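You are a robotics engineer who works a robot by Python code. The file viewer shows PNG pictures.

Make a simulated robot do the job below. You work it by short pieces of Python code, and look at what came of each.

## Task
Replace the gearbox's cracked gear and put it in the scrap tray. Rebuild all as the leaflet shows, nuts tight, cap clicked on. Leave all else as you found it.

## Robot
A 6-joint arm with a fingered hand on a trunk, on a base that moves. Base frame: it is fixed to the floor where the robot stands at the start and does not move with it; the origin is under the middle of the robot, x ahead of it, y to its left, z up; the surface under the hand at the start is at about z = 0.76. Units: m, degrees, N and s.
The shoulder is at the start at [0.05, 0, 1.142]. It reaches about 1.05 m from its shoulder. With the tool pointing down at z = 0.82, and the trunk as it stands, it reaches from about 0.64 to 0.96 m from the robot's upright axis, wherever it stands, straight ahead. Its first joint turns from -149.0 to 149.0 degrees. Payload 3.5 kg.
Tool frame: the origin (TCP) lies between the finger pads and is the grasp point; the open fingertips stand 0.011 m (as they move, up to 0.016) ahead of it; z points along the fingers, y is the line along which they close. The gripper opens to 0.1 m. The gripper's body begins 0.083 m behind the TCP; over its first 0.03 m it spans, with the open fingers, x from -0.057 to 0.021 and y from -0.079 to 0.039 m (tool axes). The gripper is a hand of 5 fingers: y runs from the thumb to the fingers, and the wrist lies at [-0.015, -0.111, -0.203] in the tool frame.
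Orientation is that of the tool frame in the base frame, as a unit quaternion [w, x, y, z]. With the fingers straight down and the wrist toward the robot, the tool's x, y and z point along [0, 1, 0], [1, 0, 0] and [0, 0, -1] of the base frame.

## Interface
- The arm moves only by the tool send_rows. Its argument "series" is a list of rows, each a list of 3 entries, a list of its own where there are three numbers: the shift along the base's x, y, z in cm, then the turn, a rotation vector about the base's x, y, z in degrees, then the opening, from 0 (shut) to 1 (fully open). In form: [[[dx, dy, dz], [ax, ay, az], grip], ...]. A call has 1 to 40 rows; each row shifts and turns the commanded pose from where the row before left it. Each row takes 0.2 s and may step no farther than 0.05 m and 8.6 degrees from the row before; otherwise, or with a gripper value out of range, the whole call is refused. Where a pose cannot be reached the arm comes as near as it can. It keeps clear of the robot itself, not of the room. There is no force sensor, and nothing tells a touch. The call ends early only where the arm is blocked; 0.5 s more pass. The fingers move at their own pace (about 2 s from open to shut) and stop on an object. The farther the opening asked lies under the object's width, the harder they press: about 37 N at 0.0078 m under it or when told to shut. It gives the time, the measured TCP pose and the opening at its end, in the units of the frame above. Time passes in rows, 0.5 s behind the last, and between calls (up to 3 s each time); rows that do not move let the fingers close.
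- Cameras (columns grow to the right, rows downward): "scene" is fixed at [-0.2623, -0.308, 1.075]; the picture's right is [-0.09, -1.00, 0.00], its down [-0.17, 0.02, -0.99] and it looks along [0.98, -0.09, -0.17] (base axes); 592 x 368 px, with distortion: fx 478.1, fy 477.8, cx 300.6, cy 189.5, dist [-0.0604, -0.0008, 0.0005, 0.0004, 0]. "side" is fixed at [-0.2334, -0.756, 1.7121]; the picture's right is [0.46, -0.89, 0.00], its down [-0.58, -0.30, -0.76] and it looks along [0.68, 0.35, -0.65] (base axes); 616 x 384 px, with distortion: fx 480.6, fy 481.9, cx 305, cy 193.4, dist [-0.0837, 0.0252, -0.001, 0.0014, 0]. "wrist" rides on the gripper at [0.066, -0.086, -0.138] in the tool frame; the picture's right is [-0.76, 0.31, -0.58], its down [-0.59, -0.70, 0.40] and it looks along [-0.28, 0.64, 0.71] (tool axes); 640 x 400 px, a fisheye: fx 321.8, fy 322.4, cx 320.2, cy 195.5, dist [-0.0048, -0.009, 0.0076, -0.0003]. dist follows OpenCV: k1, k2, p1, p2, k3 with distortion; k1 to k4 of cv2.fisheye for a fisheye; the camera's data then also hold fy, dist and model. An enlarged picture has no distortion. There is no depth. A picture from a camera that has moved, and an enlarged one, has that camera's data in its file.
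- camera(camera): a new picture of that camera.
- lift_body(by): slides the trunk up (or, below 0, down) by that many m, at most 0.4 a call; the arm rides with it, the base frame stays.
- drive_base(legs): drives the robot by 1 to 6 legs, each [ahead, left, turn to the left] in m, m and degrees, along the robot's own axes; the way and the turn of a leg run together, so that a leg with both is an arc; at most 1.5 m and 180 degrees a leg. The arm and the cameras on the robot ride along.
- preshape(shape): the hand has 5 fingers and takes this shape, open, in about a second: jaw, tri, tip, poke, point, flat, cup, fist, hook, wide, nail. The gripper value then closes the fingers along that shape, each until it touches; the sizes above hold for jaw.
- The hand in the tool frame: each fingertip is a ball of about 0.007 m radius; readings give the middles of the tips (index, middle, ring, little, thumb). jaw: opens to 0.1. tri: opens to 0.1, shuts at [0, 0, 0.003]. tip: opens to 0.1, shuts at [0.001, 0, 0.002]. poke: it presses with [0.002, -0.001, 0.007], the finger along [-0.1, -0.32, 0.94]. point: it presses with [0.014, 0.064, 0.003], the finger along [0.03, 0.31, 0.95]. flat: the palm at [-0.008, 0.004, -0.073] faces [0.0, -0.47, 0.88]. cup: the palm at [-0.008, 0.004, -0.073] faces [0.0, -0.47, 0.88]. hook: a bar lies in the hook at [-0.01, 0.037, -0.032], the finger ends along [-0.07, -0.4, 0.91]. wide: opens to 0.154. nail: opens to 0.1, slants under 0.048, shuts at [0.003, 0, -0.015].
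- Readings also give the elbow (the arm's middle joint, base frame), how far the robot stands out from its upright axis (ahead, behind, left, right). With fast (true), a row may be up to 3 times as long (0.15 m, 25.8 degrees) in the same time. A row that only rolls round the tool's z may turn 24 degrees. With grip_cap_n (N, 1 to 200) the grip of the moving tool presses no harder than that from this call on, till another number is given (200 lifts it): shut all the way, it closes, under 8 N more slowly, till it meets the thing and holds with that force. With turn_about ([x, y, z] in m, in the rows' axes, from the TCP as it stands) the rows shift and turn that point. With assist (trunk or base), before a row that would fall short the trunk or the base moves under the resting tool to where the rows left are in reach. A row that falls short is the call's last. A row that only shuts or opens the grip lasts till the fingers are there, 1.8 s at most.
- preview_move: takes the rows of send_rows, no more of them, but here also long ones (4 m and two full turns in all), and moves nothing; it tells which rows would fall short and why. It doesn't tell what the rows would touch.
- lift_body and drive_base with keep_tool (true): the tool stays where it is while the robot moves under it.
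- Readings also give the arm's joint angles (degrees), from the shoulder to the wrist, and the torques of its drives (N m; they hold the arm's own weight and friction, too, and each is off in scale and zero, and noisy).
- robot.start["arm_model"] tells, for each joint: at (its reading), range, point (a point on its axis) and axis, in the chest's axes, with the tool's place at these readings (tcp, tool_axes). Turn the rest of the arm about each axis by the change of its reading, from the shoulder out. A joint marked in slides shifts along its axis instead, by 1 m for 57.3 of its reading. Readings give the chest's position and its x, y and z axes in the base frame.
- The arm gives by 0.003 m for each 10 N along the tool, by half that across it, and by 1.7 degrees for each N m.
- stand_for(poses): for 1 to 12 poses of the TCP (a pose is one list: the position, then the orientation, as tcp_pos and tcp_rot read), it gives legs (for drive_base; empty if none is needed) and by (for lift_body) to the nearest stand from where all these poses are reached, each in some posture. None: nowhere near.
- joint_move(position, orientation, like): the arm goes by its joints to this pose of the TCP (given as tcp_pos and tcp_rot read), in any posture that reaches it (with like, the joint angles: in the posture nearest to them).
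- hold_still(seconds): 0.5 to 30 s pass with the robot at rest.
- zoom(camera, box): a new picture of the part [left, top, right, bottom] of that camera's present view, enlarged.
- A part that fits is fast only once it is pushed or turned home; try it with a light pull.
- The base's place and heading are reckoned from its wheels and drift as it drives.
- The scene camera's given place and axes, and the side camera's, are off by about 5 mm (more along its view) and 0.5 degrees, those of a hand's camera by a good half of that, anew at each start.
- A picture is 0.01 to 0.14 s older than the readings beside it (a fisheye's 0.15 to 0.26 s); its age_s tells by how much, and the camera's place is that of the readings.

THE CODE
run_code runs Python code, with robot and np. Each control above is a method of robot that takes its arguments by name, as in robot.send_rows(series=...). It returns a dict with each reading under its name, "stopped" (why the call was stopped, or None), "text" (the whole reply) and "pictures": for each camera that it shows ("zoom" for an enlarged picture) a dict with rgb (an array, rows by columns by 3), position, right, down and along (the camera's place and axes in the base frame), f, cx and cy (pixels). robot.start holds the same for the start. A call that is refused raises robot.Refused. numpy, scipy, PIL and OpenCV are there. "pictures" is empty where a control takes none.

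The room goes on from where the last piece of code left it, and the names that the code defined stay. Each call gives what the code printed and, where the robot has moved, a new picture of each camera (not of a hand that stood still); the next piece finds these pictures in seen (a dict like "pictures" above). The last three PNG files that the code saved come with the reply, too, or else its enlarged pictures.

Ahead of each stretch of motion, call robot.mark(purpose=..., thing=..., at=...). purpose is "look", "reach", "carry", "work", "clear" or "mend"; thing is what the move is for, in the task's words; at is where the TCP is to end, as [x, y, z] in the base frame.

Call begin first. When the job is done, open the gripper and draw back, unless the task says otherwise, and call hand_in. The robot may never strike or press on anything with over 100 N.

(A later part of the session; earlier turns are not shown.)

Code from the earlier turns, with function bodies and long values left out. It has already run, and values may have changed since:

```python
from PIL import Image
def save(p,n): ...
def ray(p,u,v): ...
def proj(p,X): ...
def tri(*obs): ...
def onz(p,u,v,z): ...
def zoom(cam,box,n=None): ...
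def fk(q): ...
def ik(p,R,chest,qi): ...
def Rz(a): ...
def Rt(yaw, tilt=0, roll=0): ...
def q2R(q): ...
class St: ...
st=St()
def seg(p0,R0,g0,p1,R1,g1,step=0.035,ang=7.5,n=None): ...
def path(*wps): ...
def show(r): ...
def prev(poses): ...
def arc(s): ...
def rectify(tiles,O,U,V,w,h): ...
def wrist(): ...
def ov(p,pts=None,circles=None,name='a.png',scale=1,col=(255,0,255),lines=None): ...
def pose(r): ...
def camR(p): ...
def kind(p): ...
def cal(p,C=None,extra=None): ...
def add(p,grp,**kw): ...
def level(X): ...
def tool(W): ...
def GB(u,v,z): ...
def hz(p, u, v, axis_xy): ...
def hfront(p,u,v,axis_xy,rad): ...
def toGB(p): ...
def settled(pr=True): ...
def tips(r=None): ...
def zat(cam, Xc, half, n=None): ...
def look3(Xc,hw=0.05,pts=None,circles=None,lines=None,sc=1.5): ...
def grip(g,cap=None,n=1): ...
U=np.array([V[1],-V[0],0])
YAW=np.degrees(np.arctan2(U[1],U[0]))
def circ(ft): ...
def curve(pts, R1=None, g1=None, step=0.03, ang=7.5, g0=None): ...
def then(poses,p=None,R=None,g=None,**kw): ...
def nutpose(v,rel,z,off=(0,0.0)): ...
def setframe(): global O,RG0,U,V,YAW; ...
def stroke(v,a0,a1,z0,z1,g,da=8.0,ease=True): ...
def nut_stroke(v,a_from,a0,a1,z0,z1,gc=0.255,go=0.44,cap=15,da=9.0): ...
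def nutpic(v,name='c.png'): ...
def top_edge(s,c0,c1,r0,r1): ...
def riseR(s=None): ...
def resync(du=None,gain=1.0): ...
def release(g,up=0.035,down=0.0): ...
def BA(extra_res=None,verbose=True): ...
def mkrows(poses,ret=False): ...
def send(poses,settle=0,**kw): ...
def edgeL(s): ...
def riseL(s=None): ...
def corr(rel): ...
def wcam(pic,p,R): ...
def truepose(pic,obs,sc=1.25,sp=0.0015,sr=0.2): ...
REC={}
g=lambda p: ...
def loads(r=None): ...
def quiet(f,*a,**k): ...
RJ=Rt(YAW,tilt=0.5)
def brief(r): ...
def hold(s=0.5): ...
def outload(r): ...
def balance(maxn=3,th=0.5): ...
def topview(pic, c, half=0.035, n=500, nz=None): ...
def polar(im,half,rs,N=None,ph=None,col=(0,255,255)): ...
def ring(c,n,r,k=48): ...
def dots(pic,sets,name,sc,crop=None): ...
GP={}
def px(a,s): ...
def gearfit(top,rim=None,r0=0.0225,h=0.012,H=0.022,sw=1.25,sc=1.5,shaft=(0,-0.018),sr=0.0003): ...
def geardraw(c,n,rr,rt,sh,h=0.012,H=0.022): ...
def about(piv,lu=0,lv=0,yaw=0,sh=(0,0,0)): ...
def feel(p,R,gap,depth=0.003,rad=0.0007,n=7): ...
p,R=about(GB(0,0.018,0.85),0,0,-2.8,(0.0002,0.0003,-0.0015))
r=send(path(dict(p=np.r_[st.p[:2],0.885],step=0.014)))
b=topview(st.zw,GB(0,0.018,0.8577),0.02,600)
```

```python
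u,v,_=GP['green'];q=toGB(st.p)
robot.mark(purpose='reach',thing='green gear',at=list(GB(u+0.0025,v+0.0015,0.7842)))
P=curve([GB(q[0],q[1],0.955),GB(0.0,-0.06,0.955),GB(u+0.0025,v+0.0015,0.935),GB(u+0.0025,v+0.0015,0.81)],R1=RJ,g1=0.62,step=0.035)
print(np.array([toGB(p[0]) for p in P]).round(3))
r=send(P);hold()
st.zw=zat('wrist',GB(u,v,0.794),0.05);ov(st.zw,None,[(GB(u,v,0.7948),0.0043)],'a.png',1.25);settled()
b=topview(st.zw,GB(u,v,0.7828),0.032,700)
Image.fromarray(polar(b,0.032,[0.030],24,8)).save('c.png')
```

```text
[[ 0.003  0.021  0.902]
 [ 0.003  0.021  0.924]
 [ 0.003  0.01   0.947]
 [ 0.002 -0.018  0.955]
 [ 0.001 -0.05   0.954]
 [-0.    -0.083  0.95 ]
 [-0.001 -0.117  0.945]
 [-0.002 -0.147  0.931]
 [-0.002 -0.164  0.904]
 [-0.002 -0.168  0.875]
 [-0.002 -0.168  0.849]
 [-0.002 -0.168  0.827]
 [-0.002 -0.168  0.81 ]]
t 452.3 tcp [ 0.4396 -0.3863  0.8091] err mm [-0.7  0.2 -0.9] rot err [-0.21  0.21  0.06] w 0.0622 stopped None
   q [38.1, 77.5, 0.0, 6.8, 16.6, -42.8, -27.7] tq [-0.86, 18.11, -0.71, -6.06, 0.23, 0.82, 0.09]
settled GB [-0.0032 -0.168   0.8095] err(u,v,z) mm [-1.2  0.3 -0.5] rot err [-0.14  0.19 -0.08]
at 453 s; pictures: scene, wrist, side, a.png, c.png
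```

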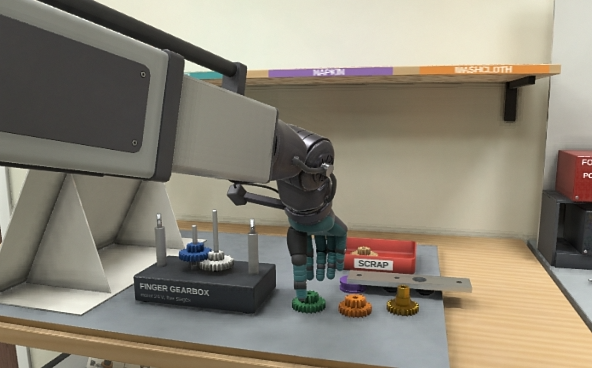

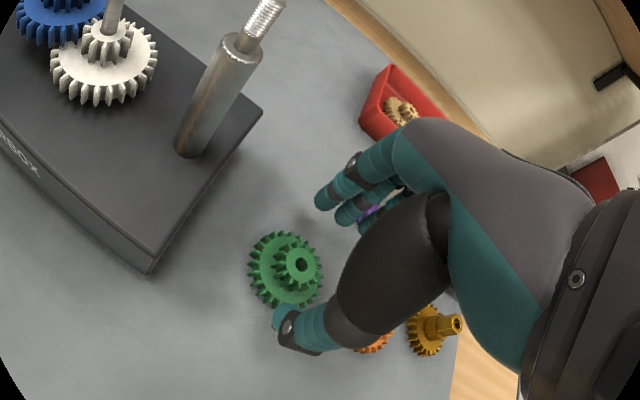

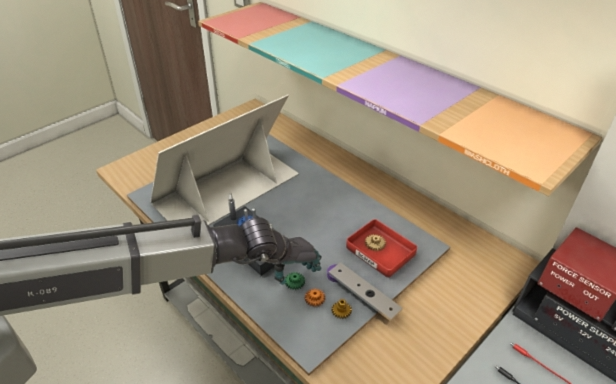

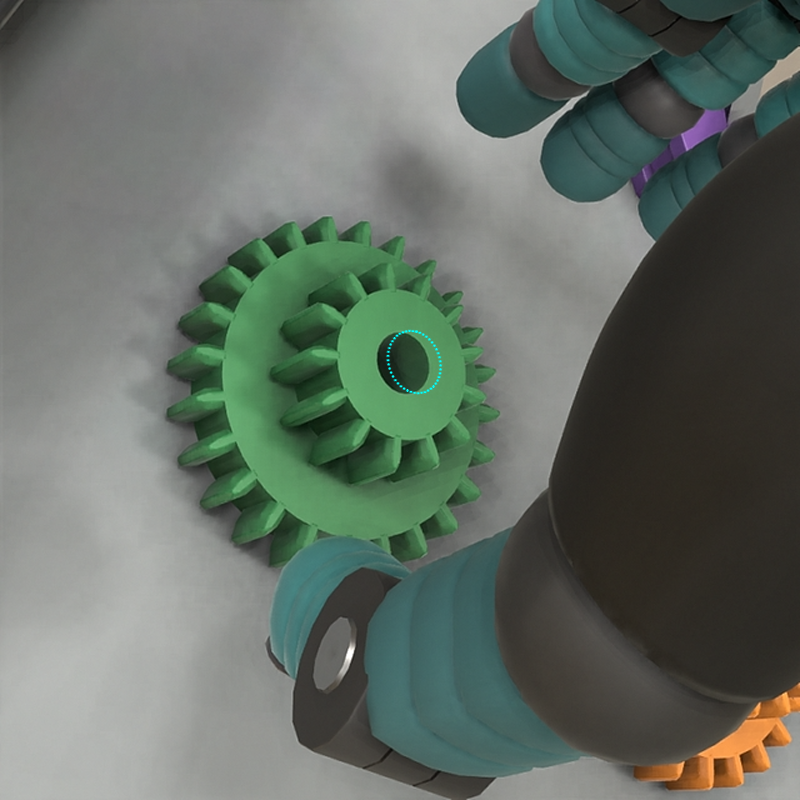

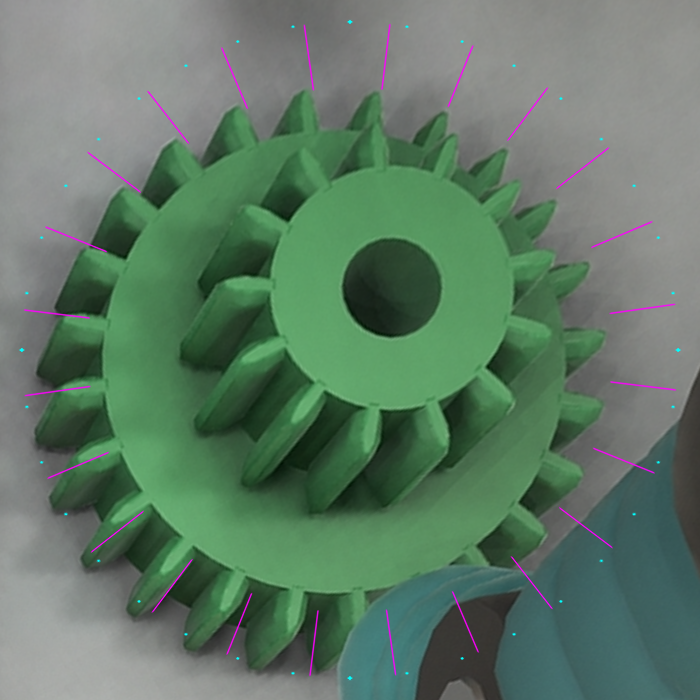

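```python
q=toGB(st.p)
r=send(path(dict(p=GB(q[0],q[1]+0.0018,0.792),step=0.01),dict(p=GB(q[0],q[1]+0.0018,0.7841),step=0.005)))
r=quiet(grip,0.24,cap=5); brief(r)
r=hold(1.0); brief(r);settled()
REC['green_grip']=zat('wrist',GB(u,v,0.79),0.05)
robot.mark(purpose='carry',thing='green gear',at=list(GB(0.0025,-0.0165,0.858)))
r=send(path(dict(p=st.p+[0,0,0.024],step=0.008)));brief(r)
if r['width']>0.034:
    P=curve([GB(u+0.002,v+0.003,0.92),GB(0,-0.12,0.952),GB(0.0028,-0.0160,0.953),GB(0.0028,-0.0160,0.932)],R1=Rt(YAW+1,tilt=0.5),step=0.028)
    r=send(P);brief(r)
hold()
look3(GB(0,-0.018,0.92),0.05,circles=[(GB(0,-0.018,0.94),0.0043)]);settled()
```

```text
t 453.9 tcp [ 0.4421 -0.3836  0.7838] err mm [ 1.2  1.2 -0.3] rot err [ 0.04  0.24 -0.1 ] w 0.0622 stopped None
   q [38.0, 75.1, 0.0, 7.1, 17.2, -40.6, -28.4] tq [-0.79, 17.16, -0.61, -6.23, 0.17, 0.81, 0.04]
t 455.2 w 0.0423 y [ 28.5  28.5  20.7  23.1 -31.5] x [  5.5 -11.3   1.5] z [ 3.6  3.6 -0.6  2.9] c [-2.9 -1.1] R 30.7   push on hand: out 1.7 N, left -0.2 N, J2 17.0
t 456.2 w 0.0427 y [ 28.5  28.5  20.3  22.1 -32.3] x [  5.5 -11.3  -0.2] z [3.6 3.6 0.4 2.4] c [-2.9 -1.4] R 31.0   push on hand: out 0.9 N, left -0.0 N, J2 16.8
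settled GB [-0.0038 -0.1662  0.7838] err(u,v,z) mm [-1.7  0.2 -0.3] rot err [-0.11  0.31 -0.04]
t 457.3 tcp [ 0.4415 -0.3845  0.8071] err mm [ 0.6  0.3 -1. ] rot err [-0.14  0.11 -0.1 ] w 0.0422 stopped None
   q [37.9, 77.3, 0.0, 6.7, 16.4, -42.6, -27.4] tq [-0.36, 17.7, -0.57, -5.59, 0.4, 0.79, 0.01]
t 457.3 w 0.0422 y [ 26.8  27.1  20.3  22.1 -32.3] x [  6.2 -11.4  -0.2] z [3.2 3.9 0.4 2.4] c [-3.1 -2.1] R 30.3   push on hand: out 0.2 N, left 0.4 N, J2 17.7
t 460.2 tcp [ 0.4953 -0.2432  0.9305] err mm [-0.2  1.4 -1.5] rot err [ 0.36  0.19 -0.11] w 0.0403 stopped None
   q [23.3, 89.1, 0.0, 4.5, 3.9, -52.0, -6.2] tq [-0.33, 17.6, -0.71, -0.53, 0.17, 1.05, 0.01]
t 460.2 w 0.0403 y [ 26.8  27.1  20.3  22.1 -33. ] x [  6.2 -11.4   0.3] z [3.2 3.9 0.4 3.3] c [-3.1 -2.5] R 30.7   push on hand: out 0.3 N, left 0.5 N, J2 17.6
settled GB [ 0.0005 -0.0166  0.9316] err(u,v,z) mm [-2.3 -0.6 -0.4] rot err [ 0.04  0.23 -0.08]
at 461 s; pictures: scene, wrist, side, a.png, b.png, c.png
```

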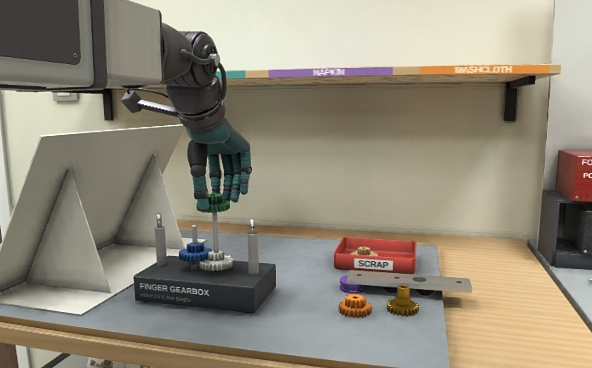

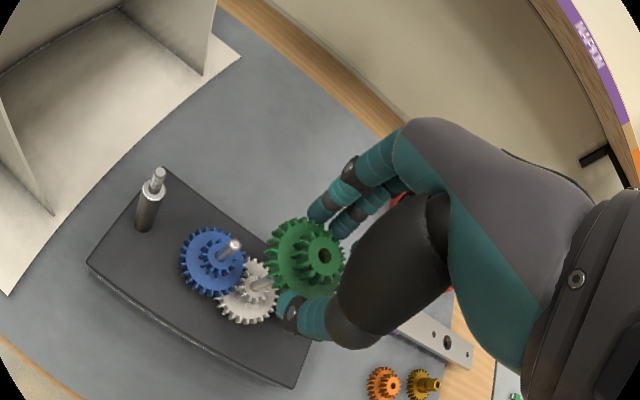

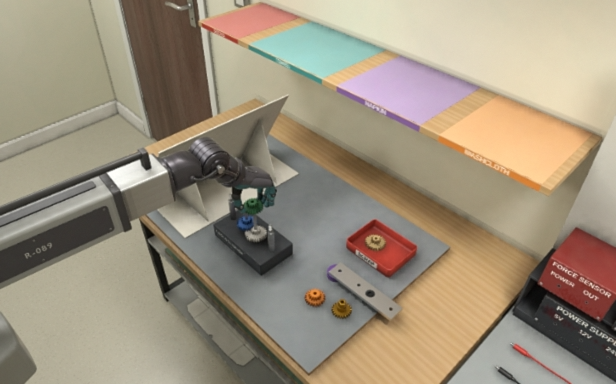

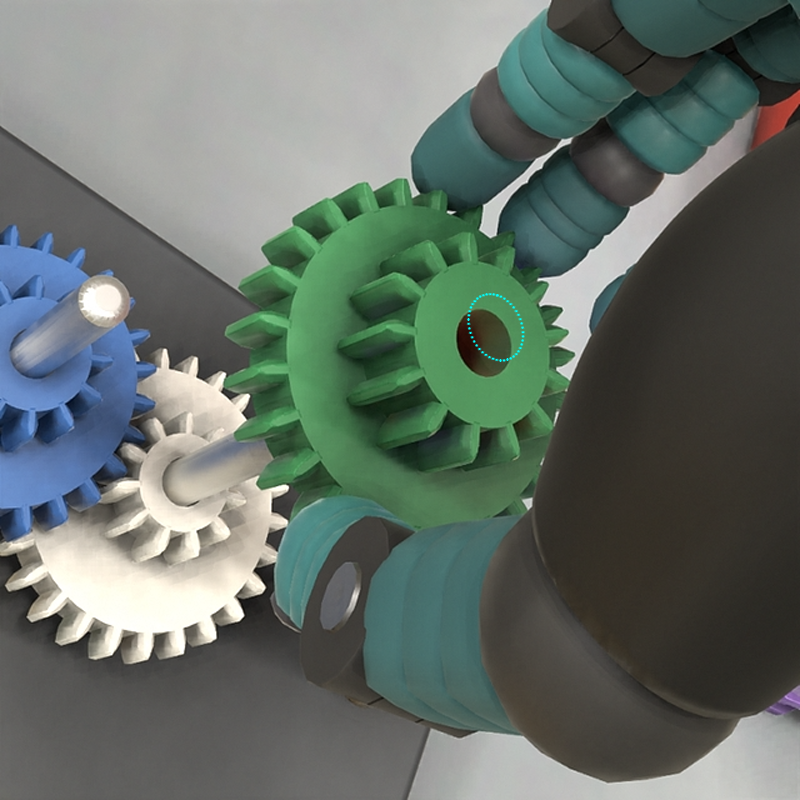

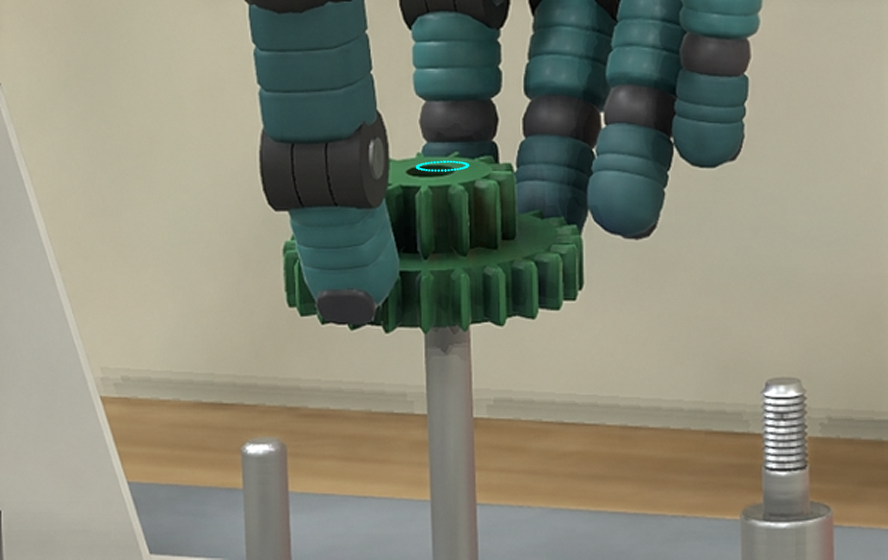

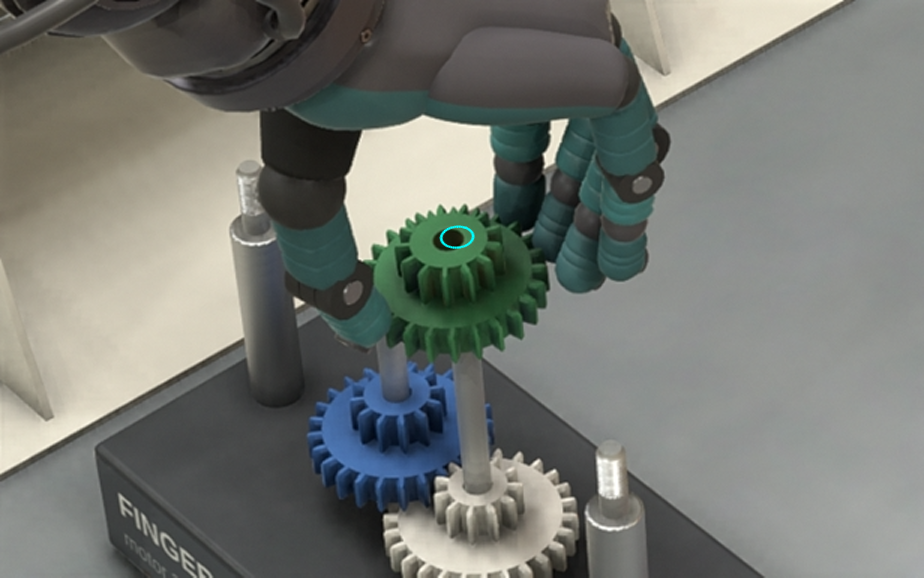

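```python
st.zw=truepose(st.zw,[(GB(0,0.018,0.8882),(106,300)),(GB(0,-0.018,0.8467),(184,483))])
c,n=gearfit({'w':(484,343),'s':(431,171),'d':(448,240)},{'w':[(287,350),(293,298),(315,250),(345,223),(385,208),(420,206),(465,222),(292,400),(310,447),(335,482),(395,520),(440,530),(510,505)]},r0=0.0213,shaft=(0,-0.018))
geardraw(c,n,0.0213,0.0256,(0,-0.018,0.915))
```

```text
true GB [ 0.002  -0.0156  0.9312] true-cmd mm [-0.8  0.5 -0.8] res [-0.1  0.3  0.  -0.3]
top bore GB [-0.0016 -0.0165  0.9392] [0.0003, 0.0002, 0.0003]
top [-0.0019 -0.0167  0.9393] lean(u,v) deg [-3.6 -1.3] r 0.0214 bottom [-0.0005 -0.0162  0.9173] off mm [-0.5  1.8] wrist off [-0.5 -0.3 -0.1] cost 3.2
at 461 s; pictures: a.png, b.png, c.png
```

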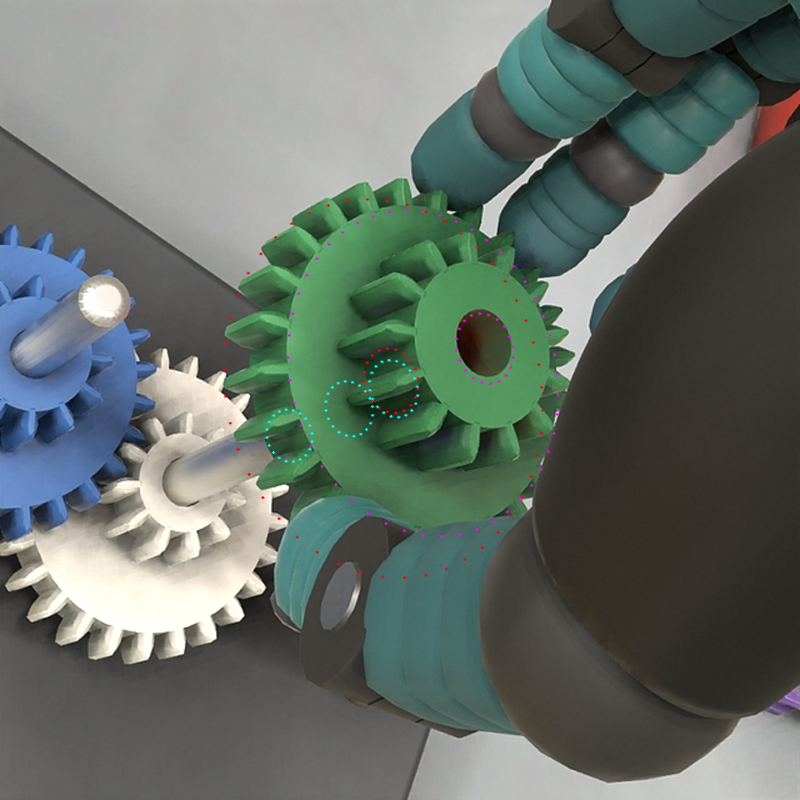

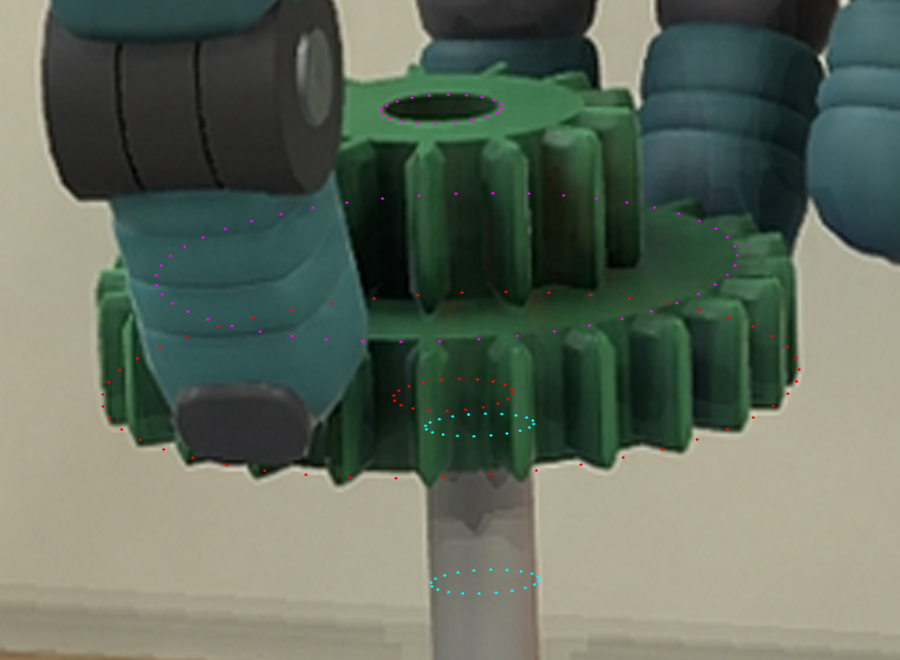

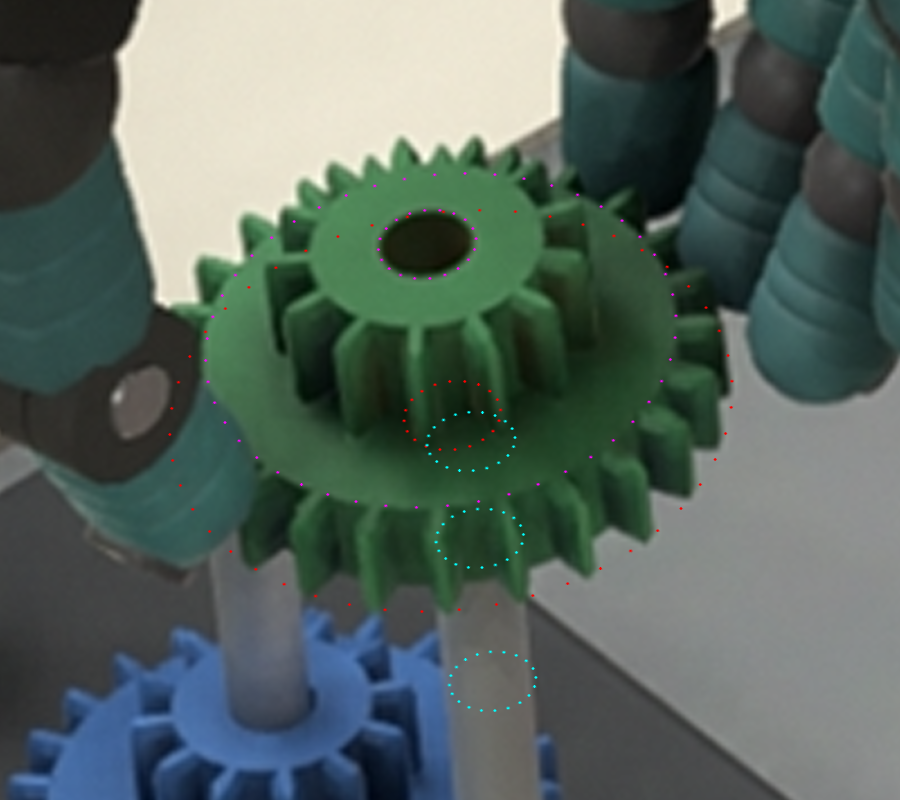

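```python
b=c-0.022*n
p,R=about(b,2.5,0.9,0,(0.0001,-0.0019,0))
r=send(feel(p,R,b[2]-0.9153,depth=0.0035));brief(r);hold()
look3(GB(0,-0.018,0.92),0.05,circles=[(GB(0,-0.018,0.9338),0.0043)]);settled()
b=topview(st.zw,GB(0,-0.018,0.9218),0.032,700)
Image.fromarray(polar(b,0.032,[0.030],24,8)).save('c.png')
```

```text
t 463.3 tcp [ 0.4977 -0.2452  0.926 ] err mm [ 2.1  1.2 -0.3] rot err [ 0.03 -0.03 -0.21] w 0.034 stopped None
   q [22.9, 89.1, 0.0, 5.1, 2.3, -54.2, -5.7] tq [-0.93, 16.09, -0.67, -3.93, -0.04, 0.19, 0.05]
t 463.3 w 0.034 y [ 24.2  24.3  16.1  18.9 -27.8] x [  5.8 -11.6   1.3] z [ 3.7  4.3 -0.4  2.2] c [-3.  -1.2] R 26.9   push on hand: out 3.7 N, left -0.4 N, J2 16.1
settled GB [ 0.0035 -0.0162  0.9264] err(u,v,z) mm [0.  1.5 0.1] rot err [-0.06  0.11 -0.03]
at 464 s; pictures: scene, wrist, side, a.png, b.png, c.png
```

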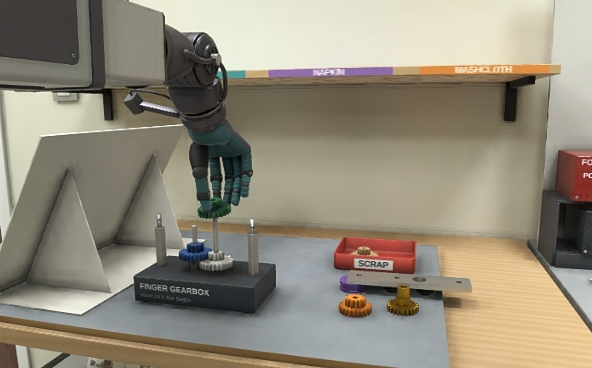

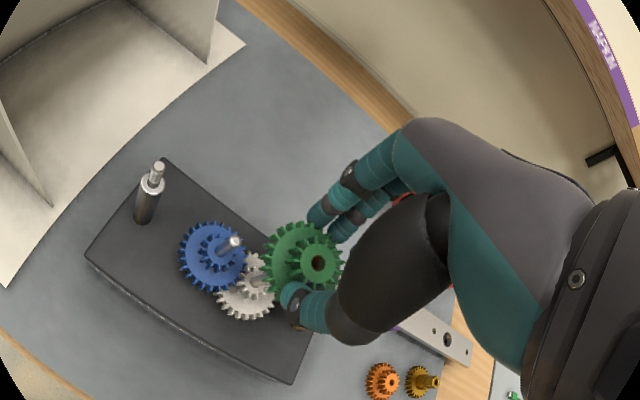

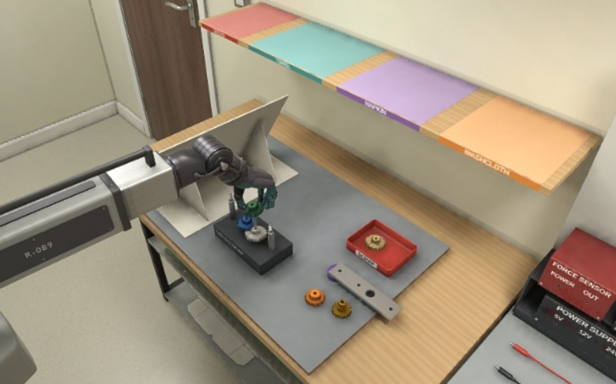

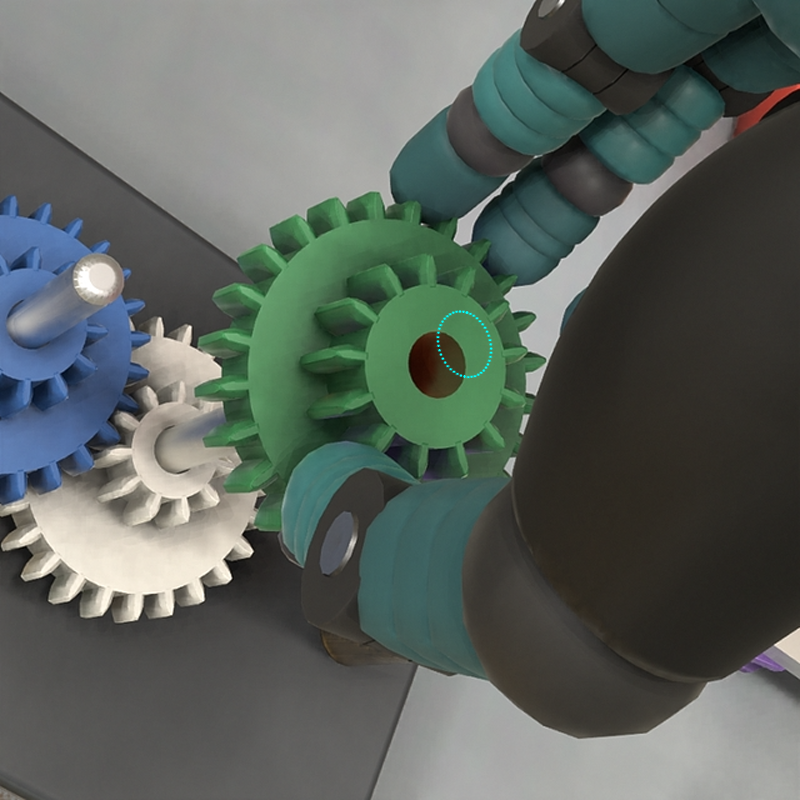

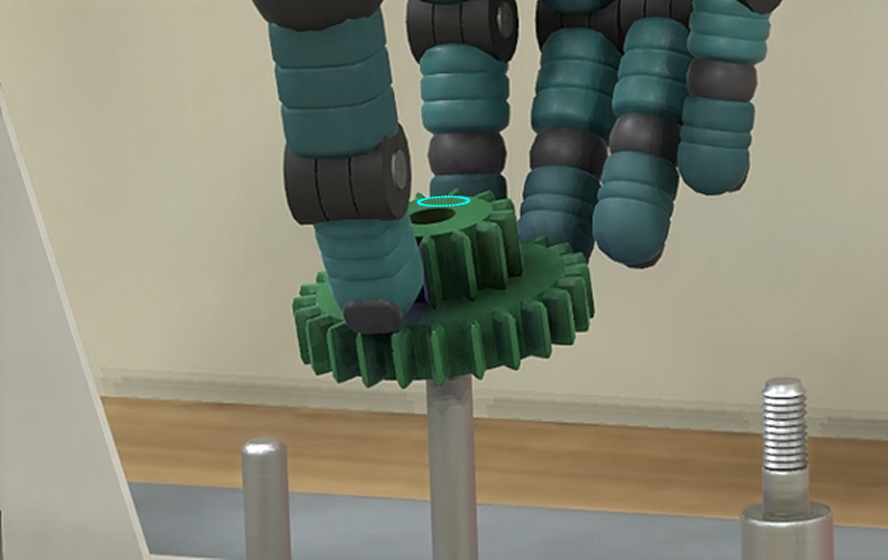

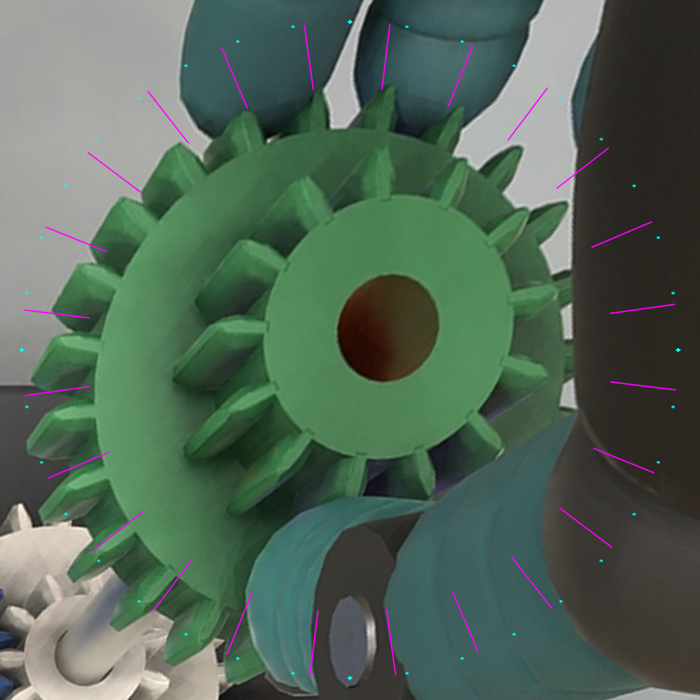

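```python
st.zw=truepose(st.zw,[(GB(0,0.018,0.8882),(100,278)),(GB(0,-0.018,0.8467),(178,449))])
c,n=gearfit({'w':(437,365),'s':(433,215)},{'w':[(249,370),(254,318),(277,272),(310,238),(350,222),(390,219),(432,230),(470,255),(256,420),(270,465),(523,345),(525,400)]},r0=0.0213,shaft=(0,-0.018))
geardraw(c,n,0.0213,0.0256,(0,-0.018,0.915))
print(np.array([toGB(x) for x in tips()]) if 1 else 0)
```

```text
true GB [ 0.0039 -0.0169  0.9263] true-cmd mm [0.5 0.8 0. ] res [ 0.3 -0.2 -0.4  0.1]
top bore GB [-0.0033 -0.0174  0.9318] [0.0002, 0.0002]
top [-0.0031 -0.0174  0.9318] lean(u,v) deg [-8.5  1.9] r 0.0215 bottom [ 0.0001 -0.0181  0.9101] off mm [ 0.1 -0.1] wrist off [ 0.  -0.2  0.1] cost 4.2
[[ 0.0274 -0.0101  0.9217]
 [ 0.0278 -0.0275  0.9214]
 [ 0.0201 -0.0436  0.9266]
 [ 0.0235 -0.0591  0.9382]
 [-0.0244 -0.0154  0.9252]]
at 464 s; pictures: a.png, b.png, c.png
```

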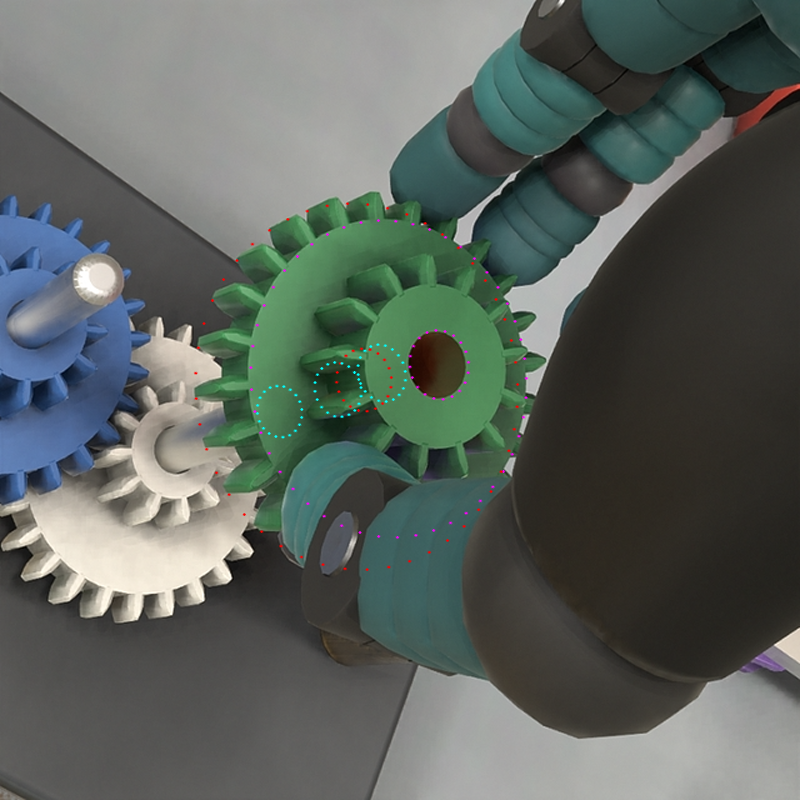

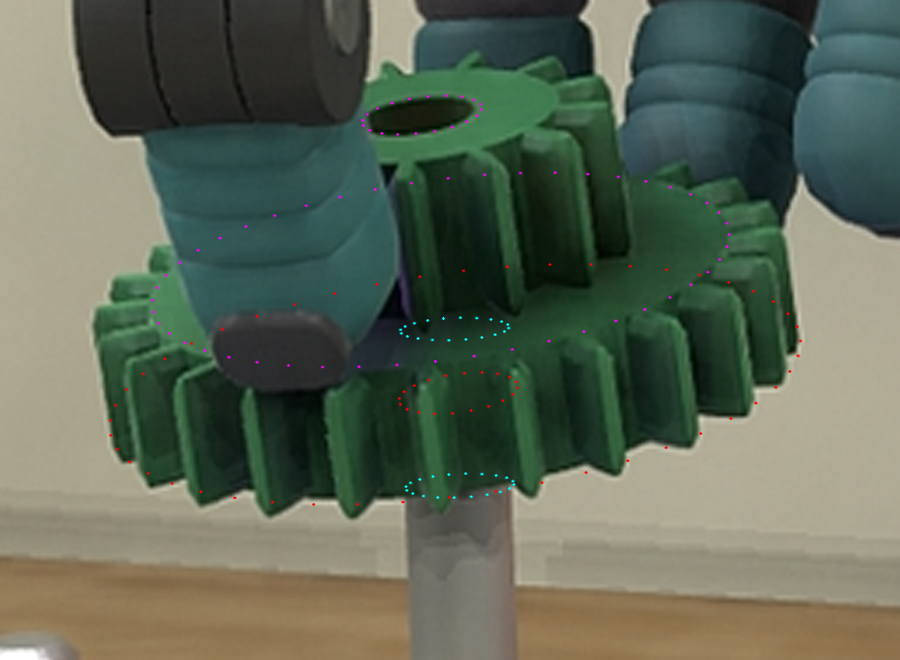

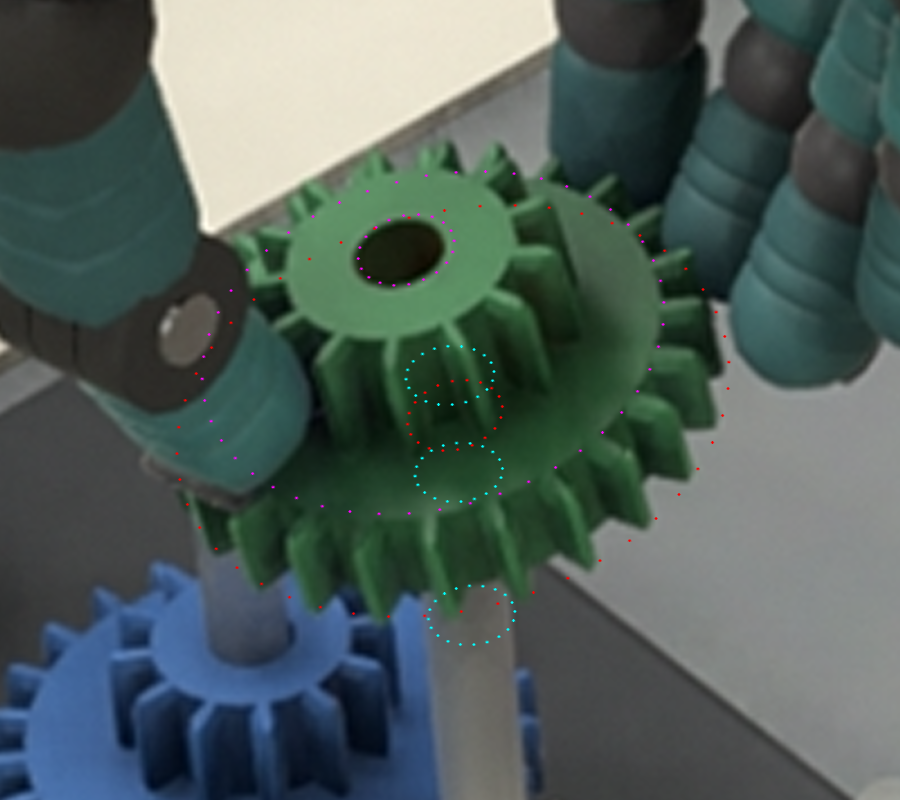

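```python
robot.mark(purpose='mend',thing='green gear',at=list(st.p+0.003*U))
b=c-0.020*n
p,R=about(b,2.5,-1.0,0,(0.0026,-0.0002,-0.0005))
r=send(path(dict(p=p,R=R,n=3)));brief(r);hold()
look3(GB(0,-0.018,0.92),0.05,circles=[(GB(0,-0.018,0.931),0.0043)]);settled()
```

```text
t 464.6 tcp [ 0.4986 -0.2472  0.9244] err mm [ 0.1  0.7 -1.2] rot err [-0.04 -0.11 -0.18] w 0.0344 stopped None
   q [23.4, 89.4, 0.0, 5.7, 3.4, -57.0, -6.1] tq [-0.76, 17.69, -0.64, 0.01, 0.09, 0.92, 0.06]
t 464.6 w 0.0344 y [ 22.8  23.2  16.1  18.9 -27.5] x [  6.4 -11.    1.3] z [ 3.8  4.  -0.4  1.8] c [-2.9 -1.7] R 26.2   push on hand: out -0.1 N, left -0.2 N, J2 17.7
settled GB [ 0.0064 -0.0167  0.9247] err(u,v,z) mm [-0.3  1.5 -0.9] rot err [-0.07 -0.04  0.01]
at 465 s; pictures: scene, wrist, side, a.png, b.png, c.png
```

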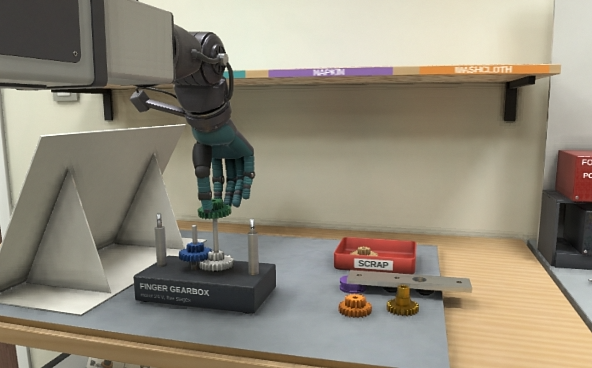

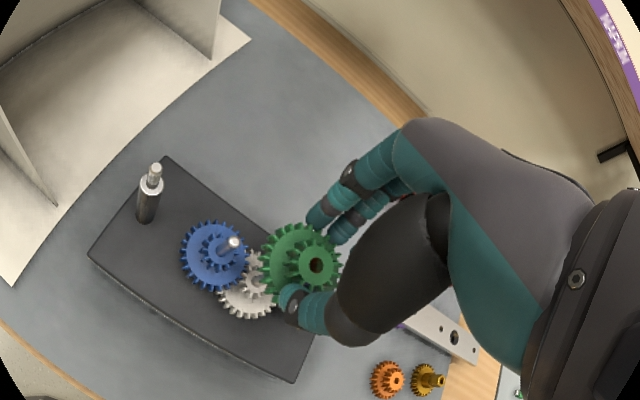

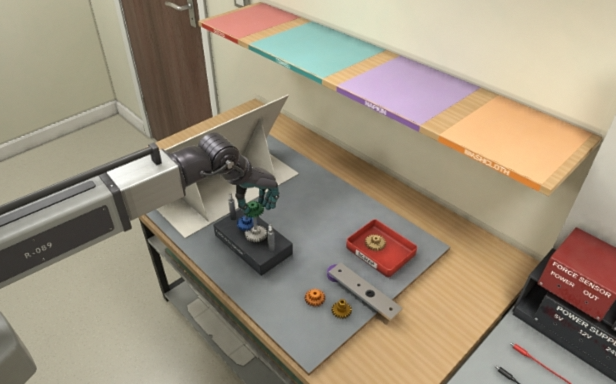

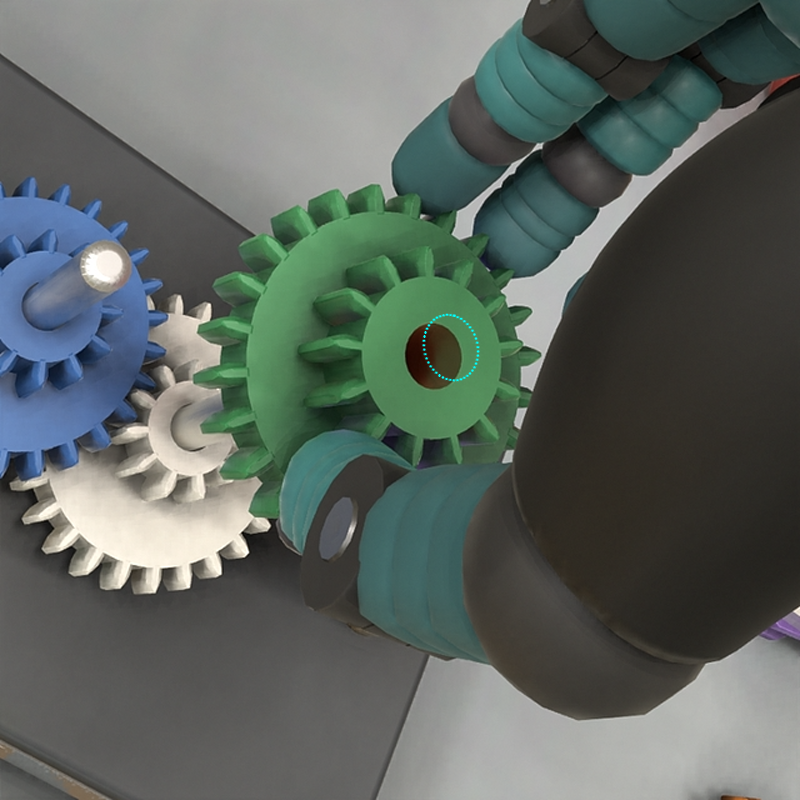

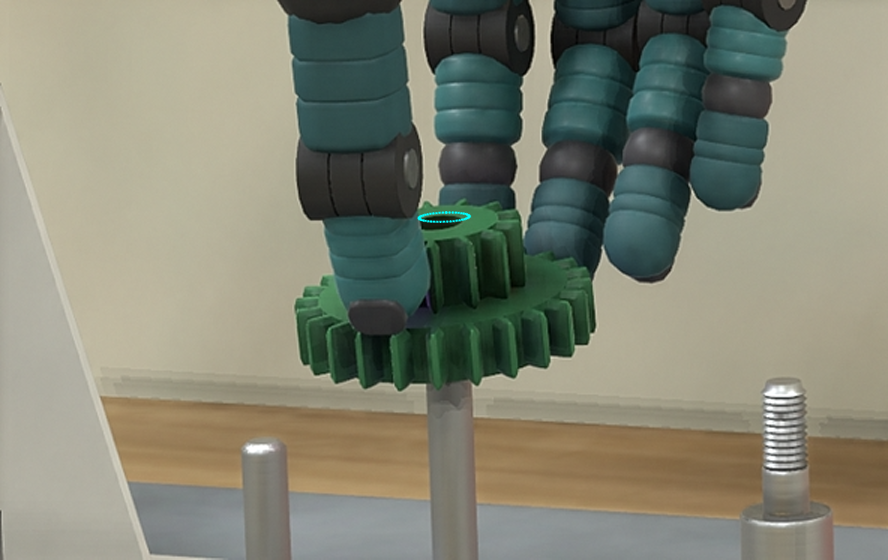

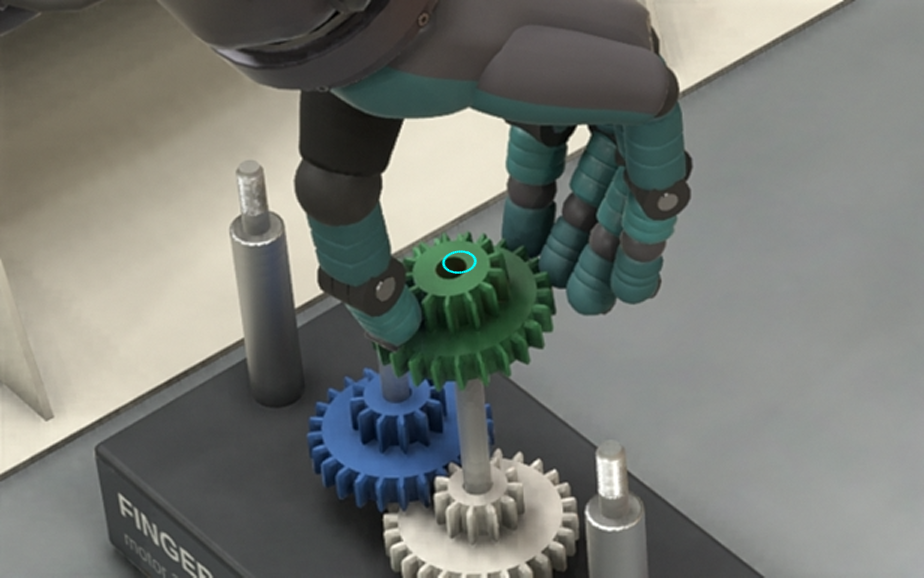

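```python
robot.mark(purpose='carry',thing='green gear',at=list(GB(0.008,-0.018,0.865)))
r=send(path(dict(p=st.p+0.0015*U-[0,0,0.002],n=2),dict(p=st.p+0.0018*U-[0,0,0.010],n=3)));brief(r);hold()
look3(GB(0,-0.018,0.91),0.05,circles=[(GB(0,-0.018,0.9205),0.0043)]);settled()
```

```text
t 466.3 tcp [ 0.5    -0.2473  0.9229] err mm [-0.2  1.2  7.3] rot err [ 0.24  0.09 -0.09] w 0.0381 stopped None
   q [23.4, 89.1, 0.0, 6.0, 3.5, -57.1, -6.0] tq [-0.02, 4.92, -0.58, 1.96, -0.73, 0.09, -0.17]
t 466.3 w 0.0381 y [ 22.6  22.6  16.1  18.9 -30.1] x [  5.8 -11.2   0.9] z [ 3.5  2.9 -0.4  2.3] c [-2.7 -3.2] R 27.2   push on hand: out -2.2 N, left 0.9 N, J2 4.9
settled GB [ 0.007  -0.0179  0.9227] err(u,v,z) mm [-1.5  0.3  7.1] rot err [ 0.22  0.47 -0.18]
at 467 s; pictures: scene, wrist, side, a.png, b.png, c.png
```

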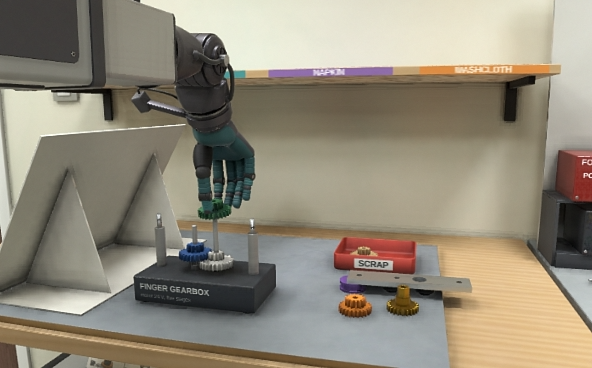

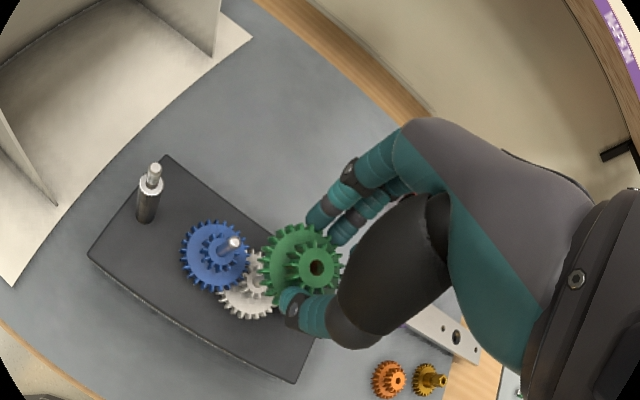

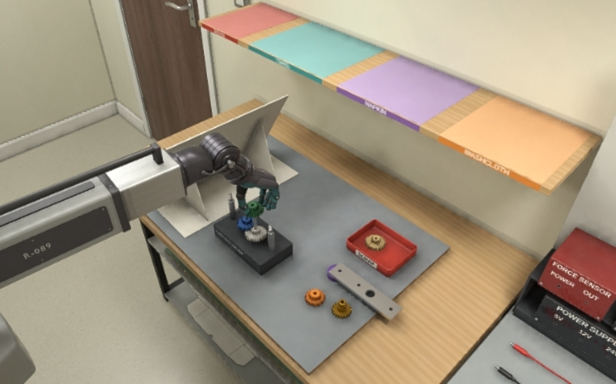

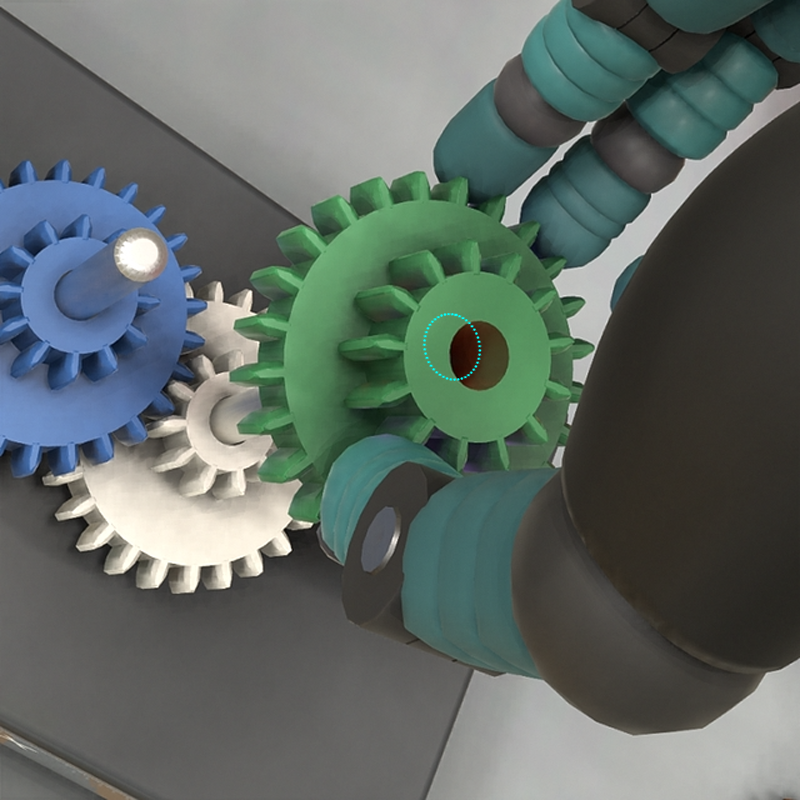

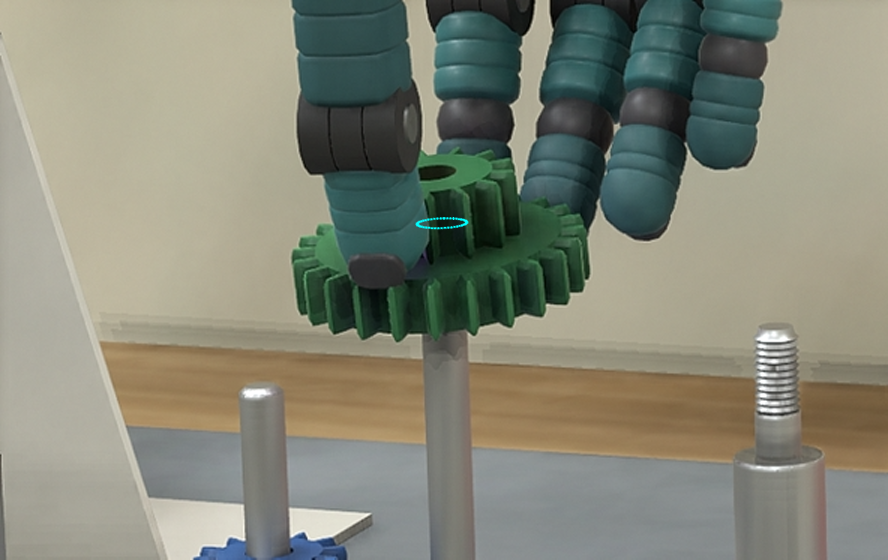

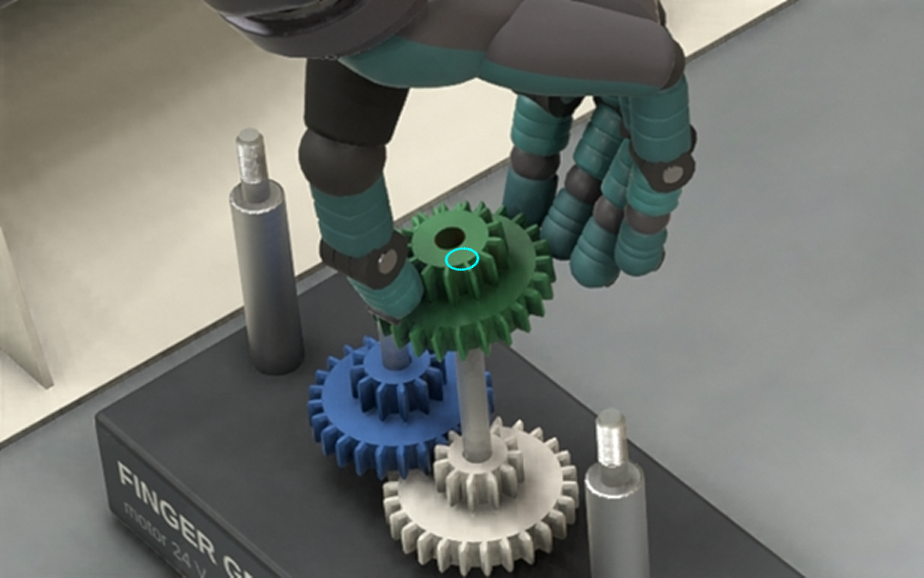

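```python
robot.mark(purpose='mend',thing='green gear',at=list(GB(0.004,-0.017,0.926)))
q=toGB(st.p)
r=send(path(dict(p=GB(q[0],q[1],0.9258),n=2)));brief(r)
r=send(path(dict(p=GB(0.004,-0.017,0.9262),g=0.58,n=3)),settle=1);brief(r);hold()
look3(GB(0,-0.018,0.89),0.07);settled()
```

```text
t 467.7 tcp [ 0.4999 -0.2492  0.9244] err mm [-0.3 -0.7 -1.4] rot err [ 0.08  0.12 -0.09] w 0.035 stopped None
   q [23.4, 89.4, 0.0, 5.9, 3.4, -57.1, -6.1] tq [-0.63, 17.77, -0.62, 2.77, 0.16, 1.57, 0.04]
t 467.7 w 0.035 y [ 18.7  21.   16.1  18.9 -26.5] x [  5.8 -10.8   0.3] z [ 2.8  3.  -0.4  2.2] c [-5.6 -2.8] R 24.4   push on hand: out -2.9 N, left 0.0 N, J2 17.8
t 468.9 tcp [ 0.4963 -0.2457  0.9253] err mm [ 0.   0.2 -0.9] rot err [-0.04 -0.11 -0.08] w 0.0579 stopped None
   q [23.3, 89.5, 0.0, 5.6, 3.4, -57.0, -5.9] tq [-0.56, 17.19, -0.62, 0.07, 0.09, 0.91, 0.07]
t 468.9 w 0.0579 y [ 36.1  36.1  36.4  38.5 -36.1] x [  5.7 -10.8  -0.2] z [3.  4.7 0.1 2.6] c [-2.6  0.4] R 36.6   push on hand: out -0.1 N, left 0.1 N, J2 17.2
settled GB [ 0.0035 -0.0168  0.9261] err(u,v,z) mm [-0.4  0.2 -0.1] rot err [-0.19  0.03 -0.05]
at 469 s; pictures: scene, wrist, side, a.png, b.png, c.png
```

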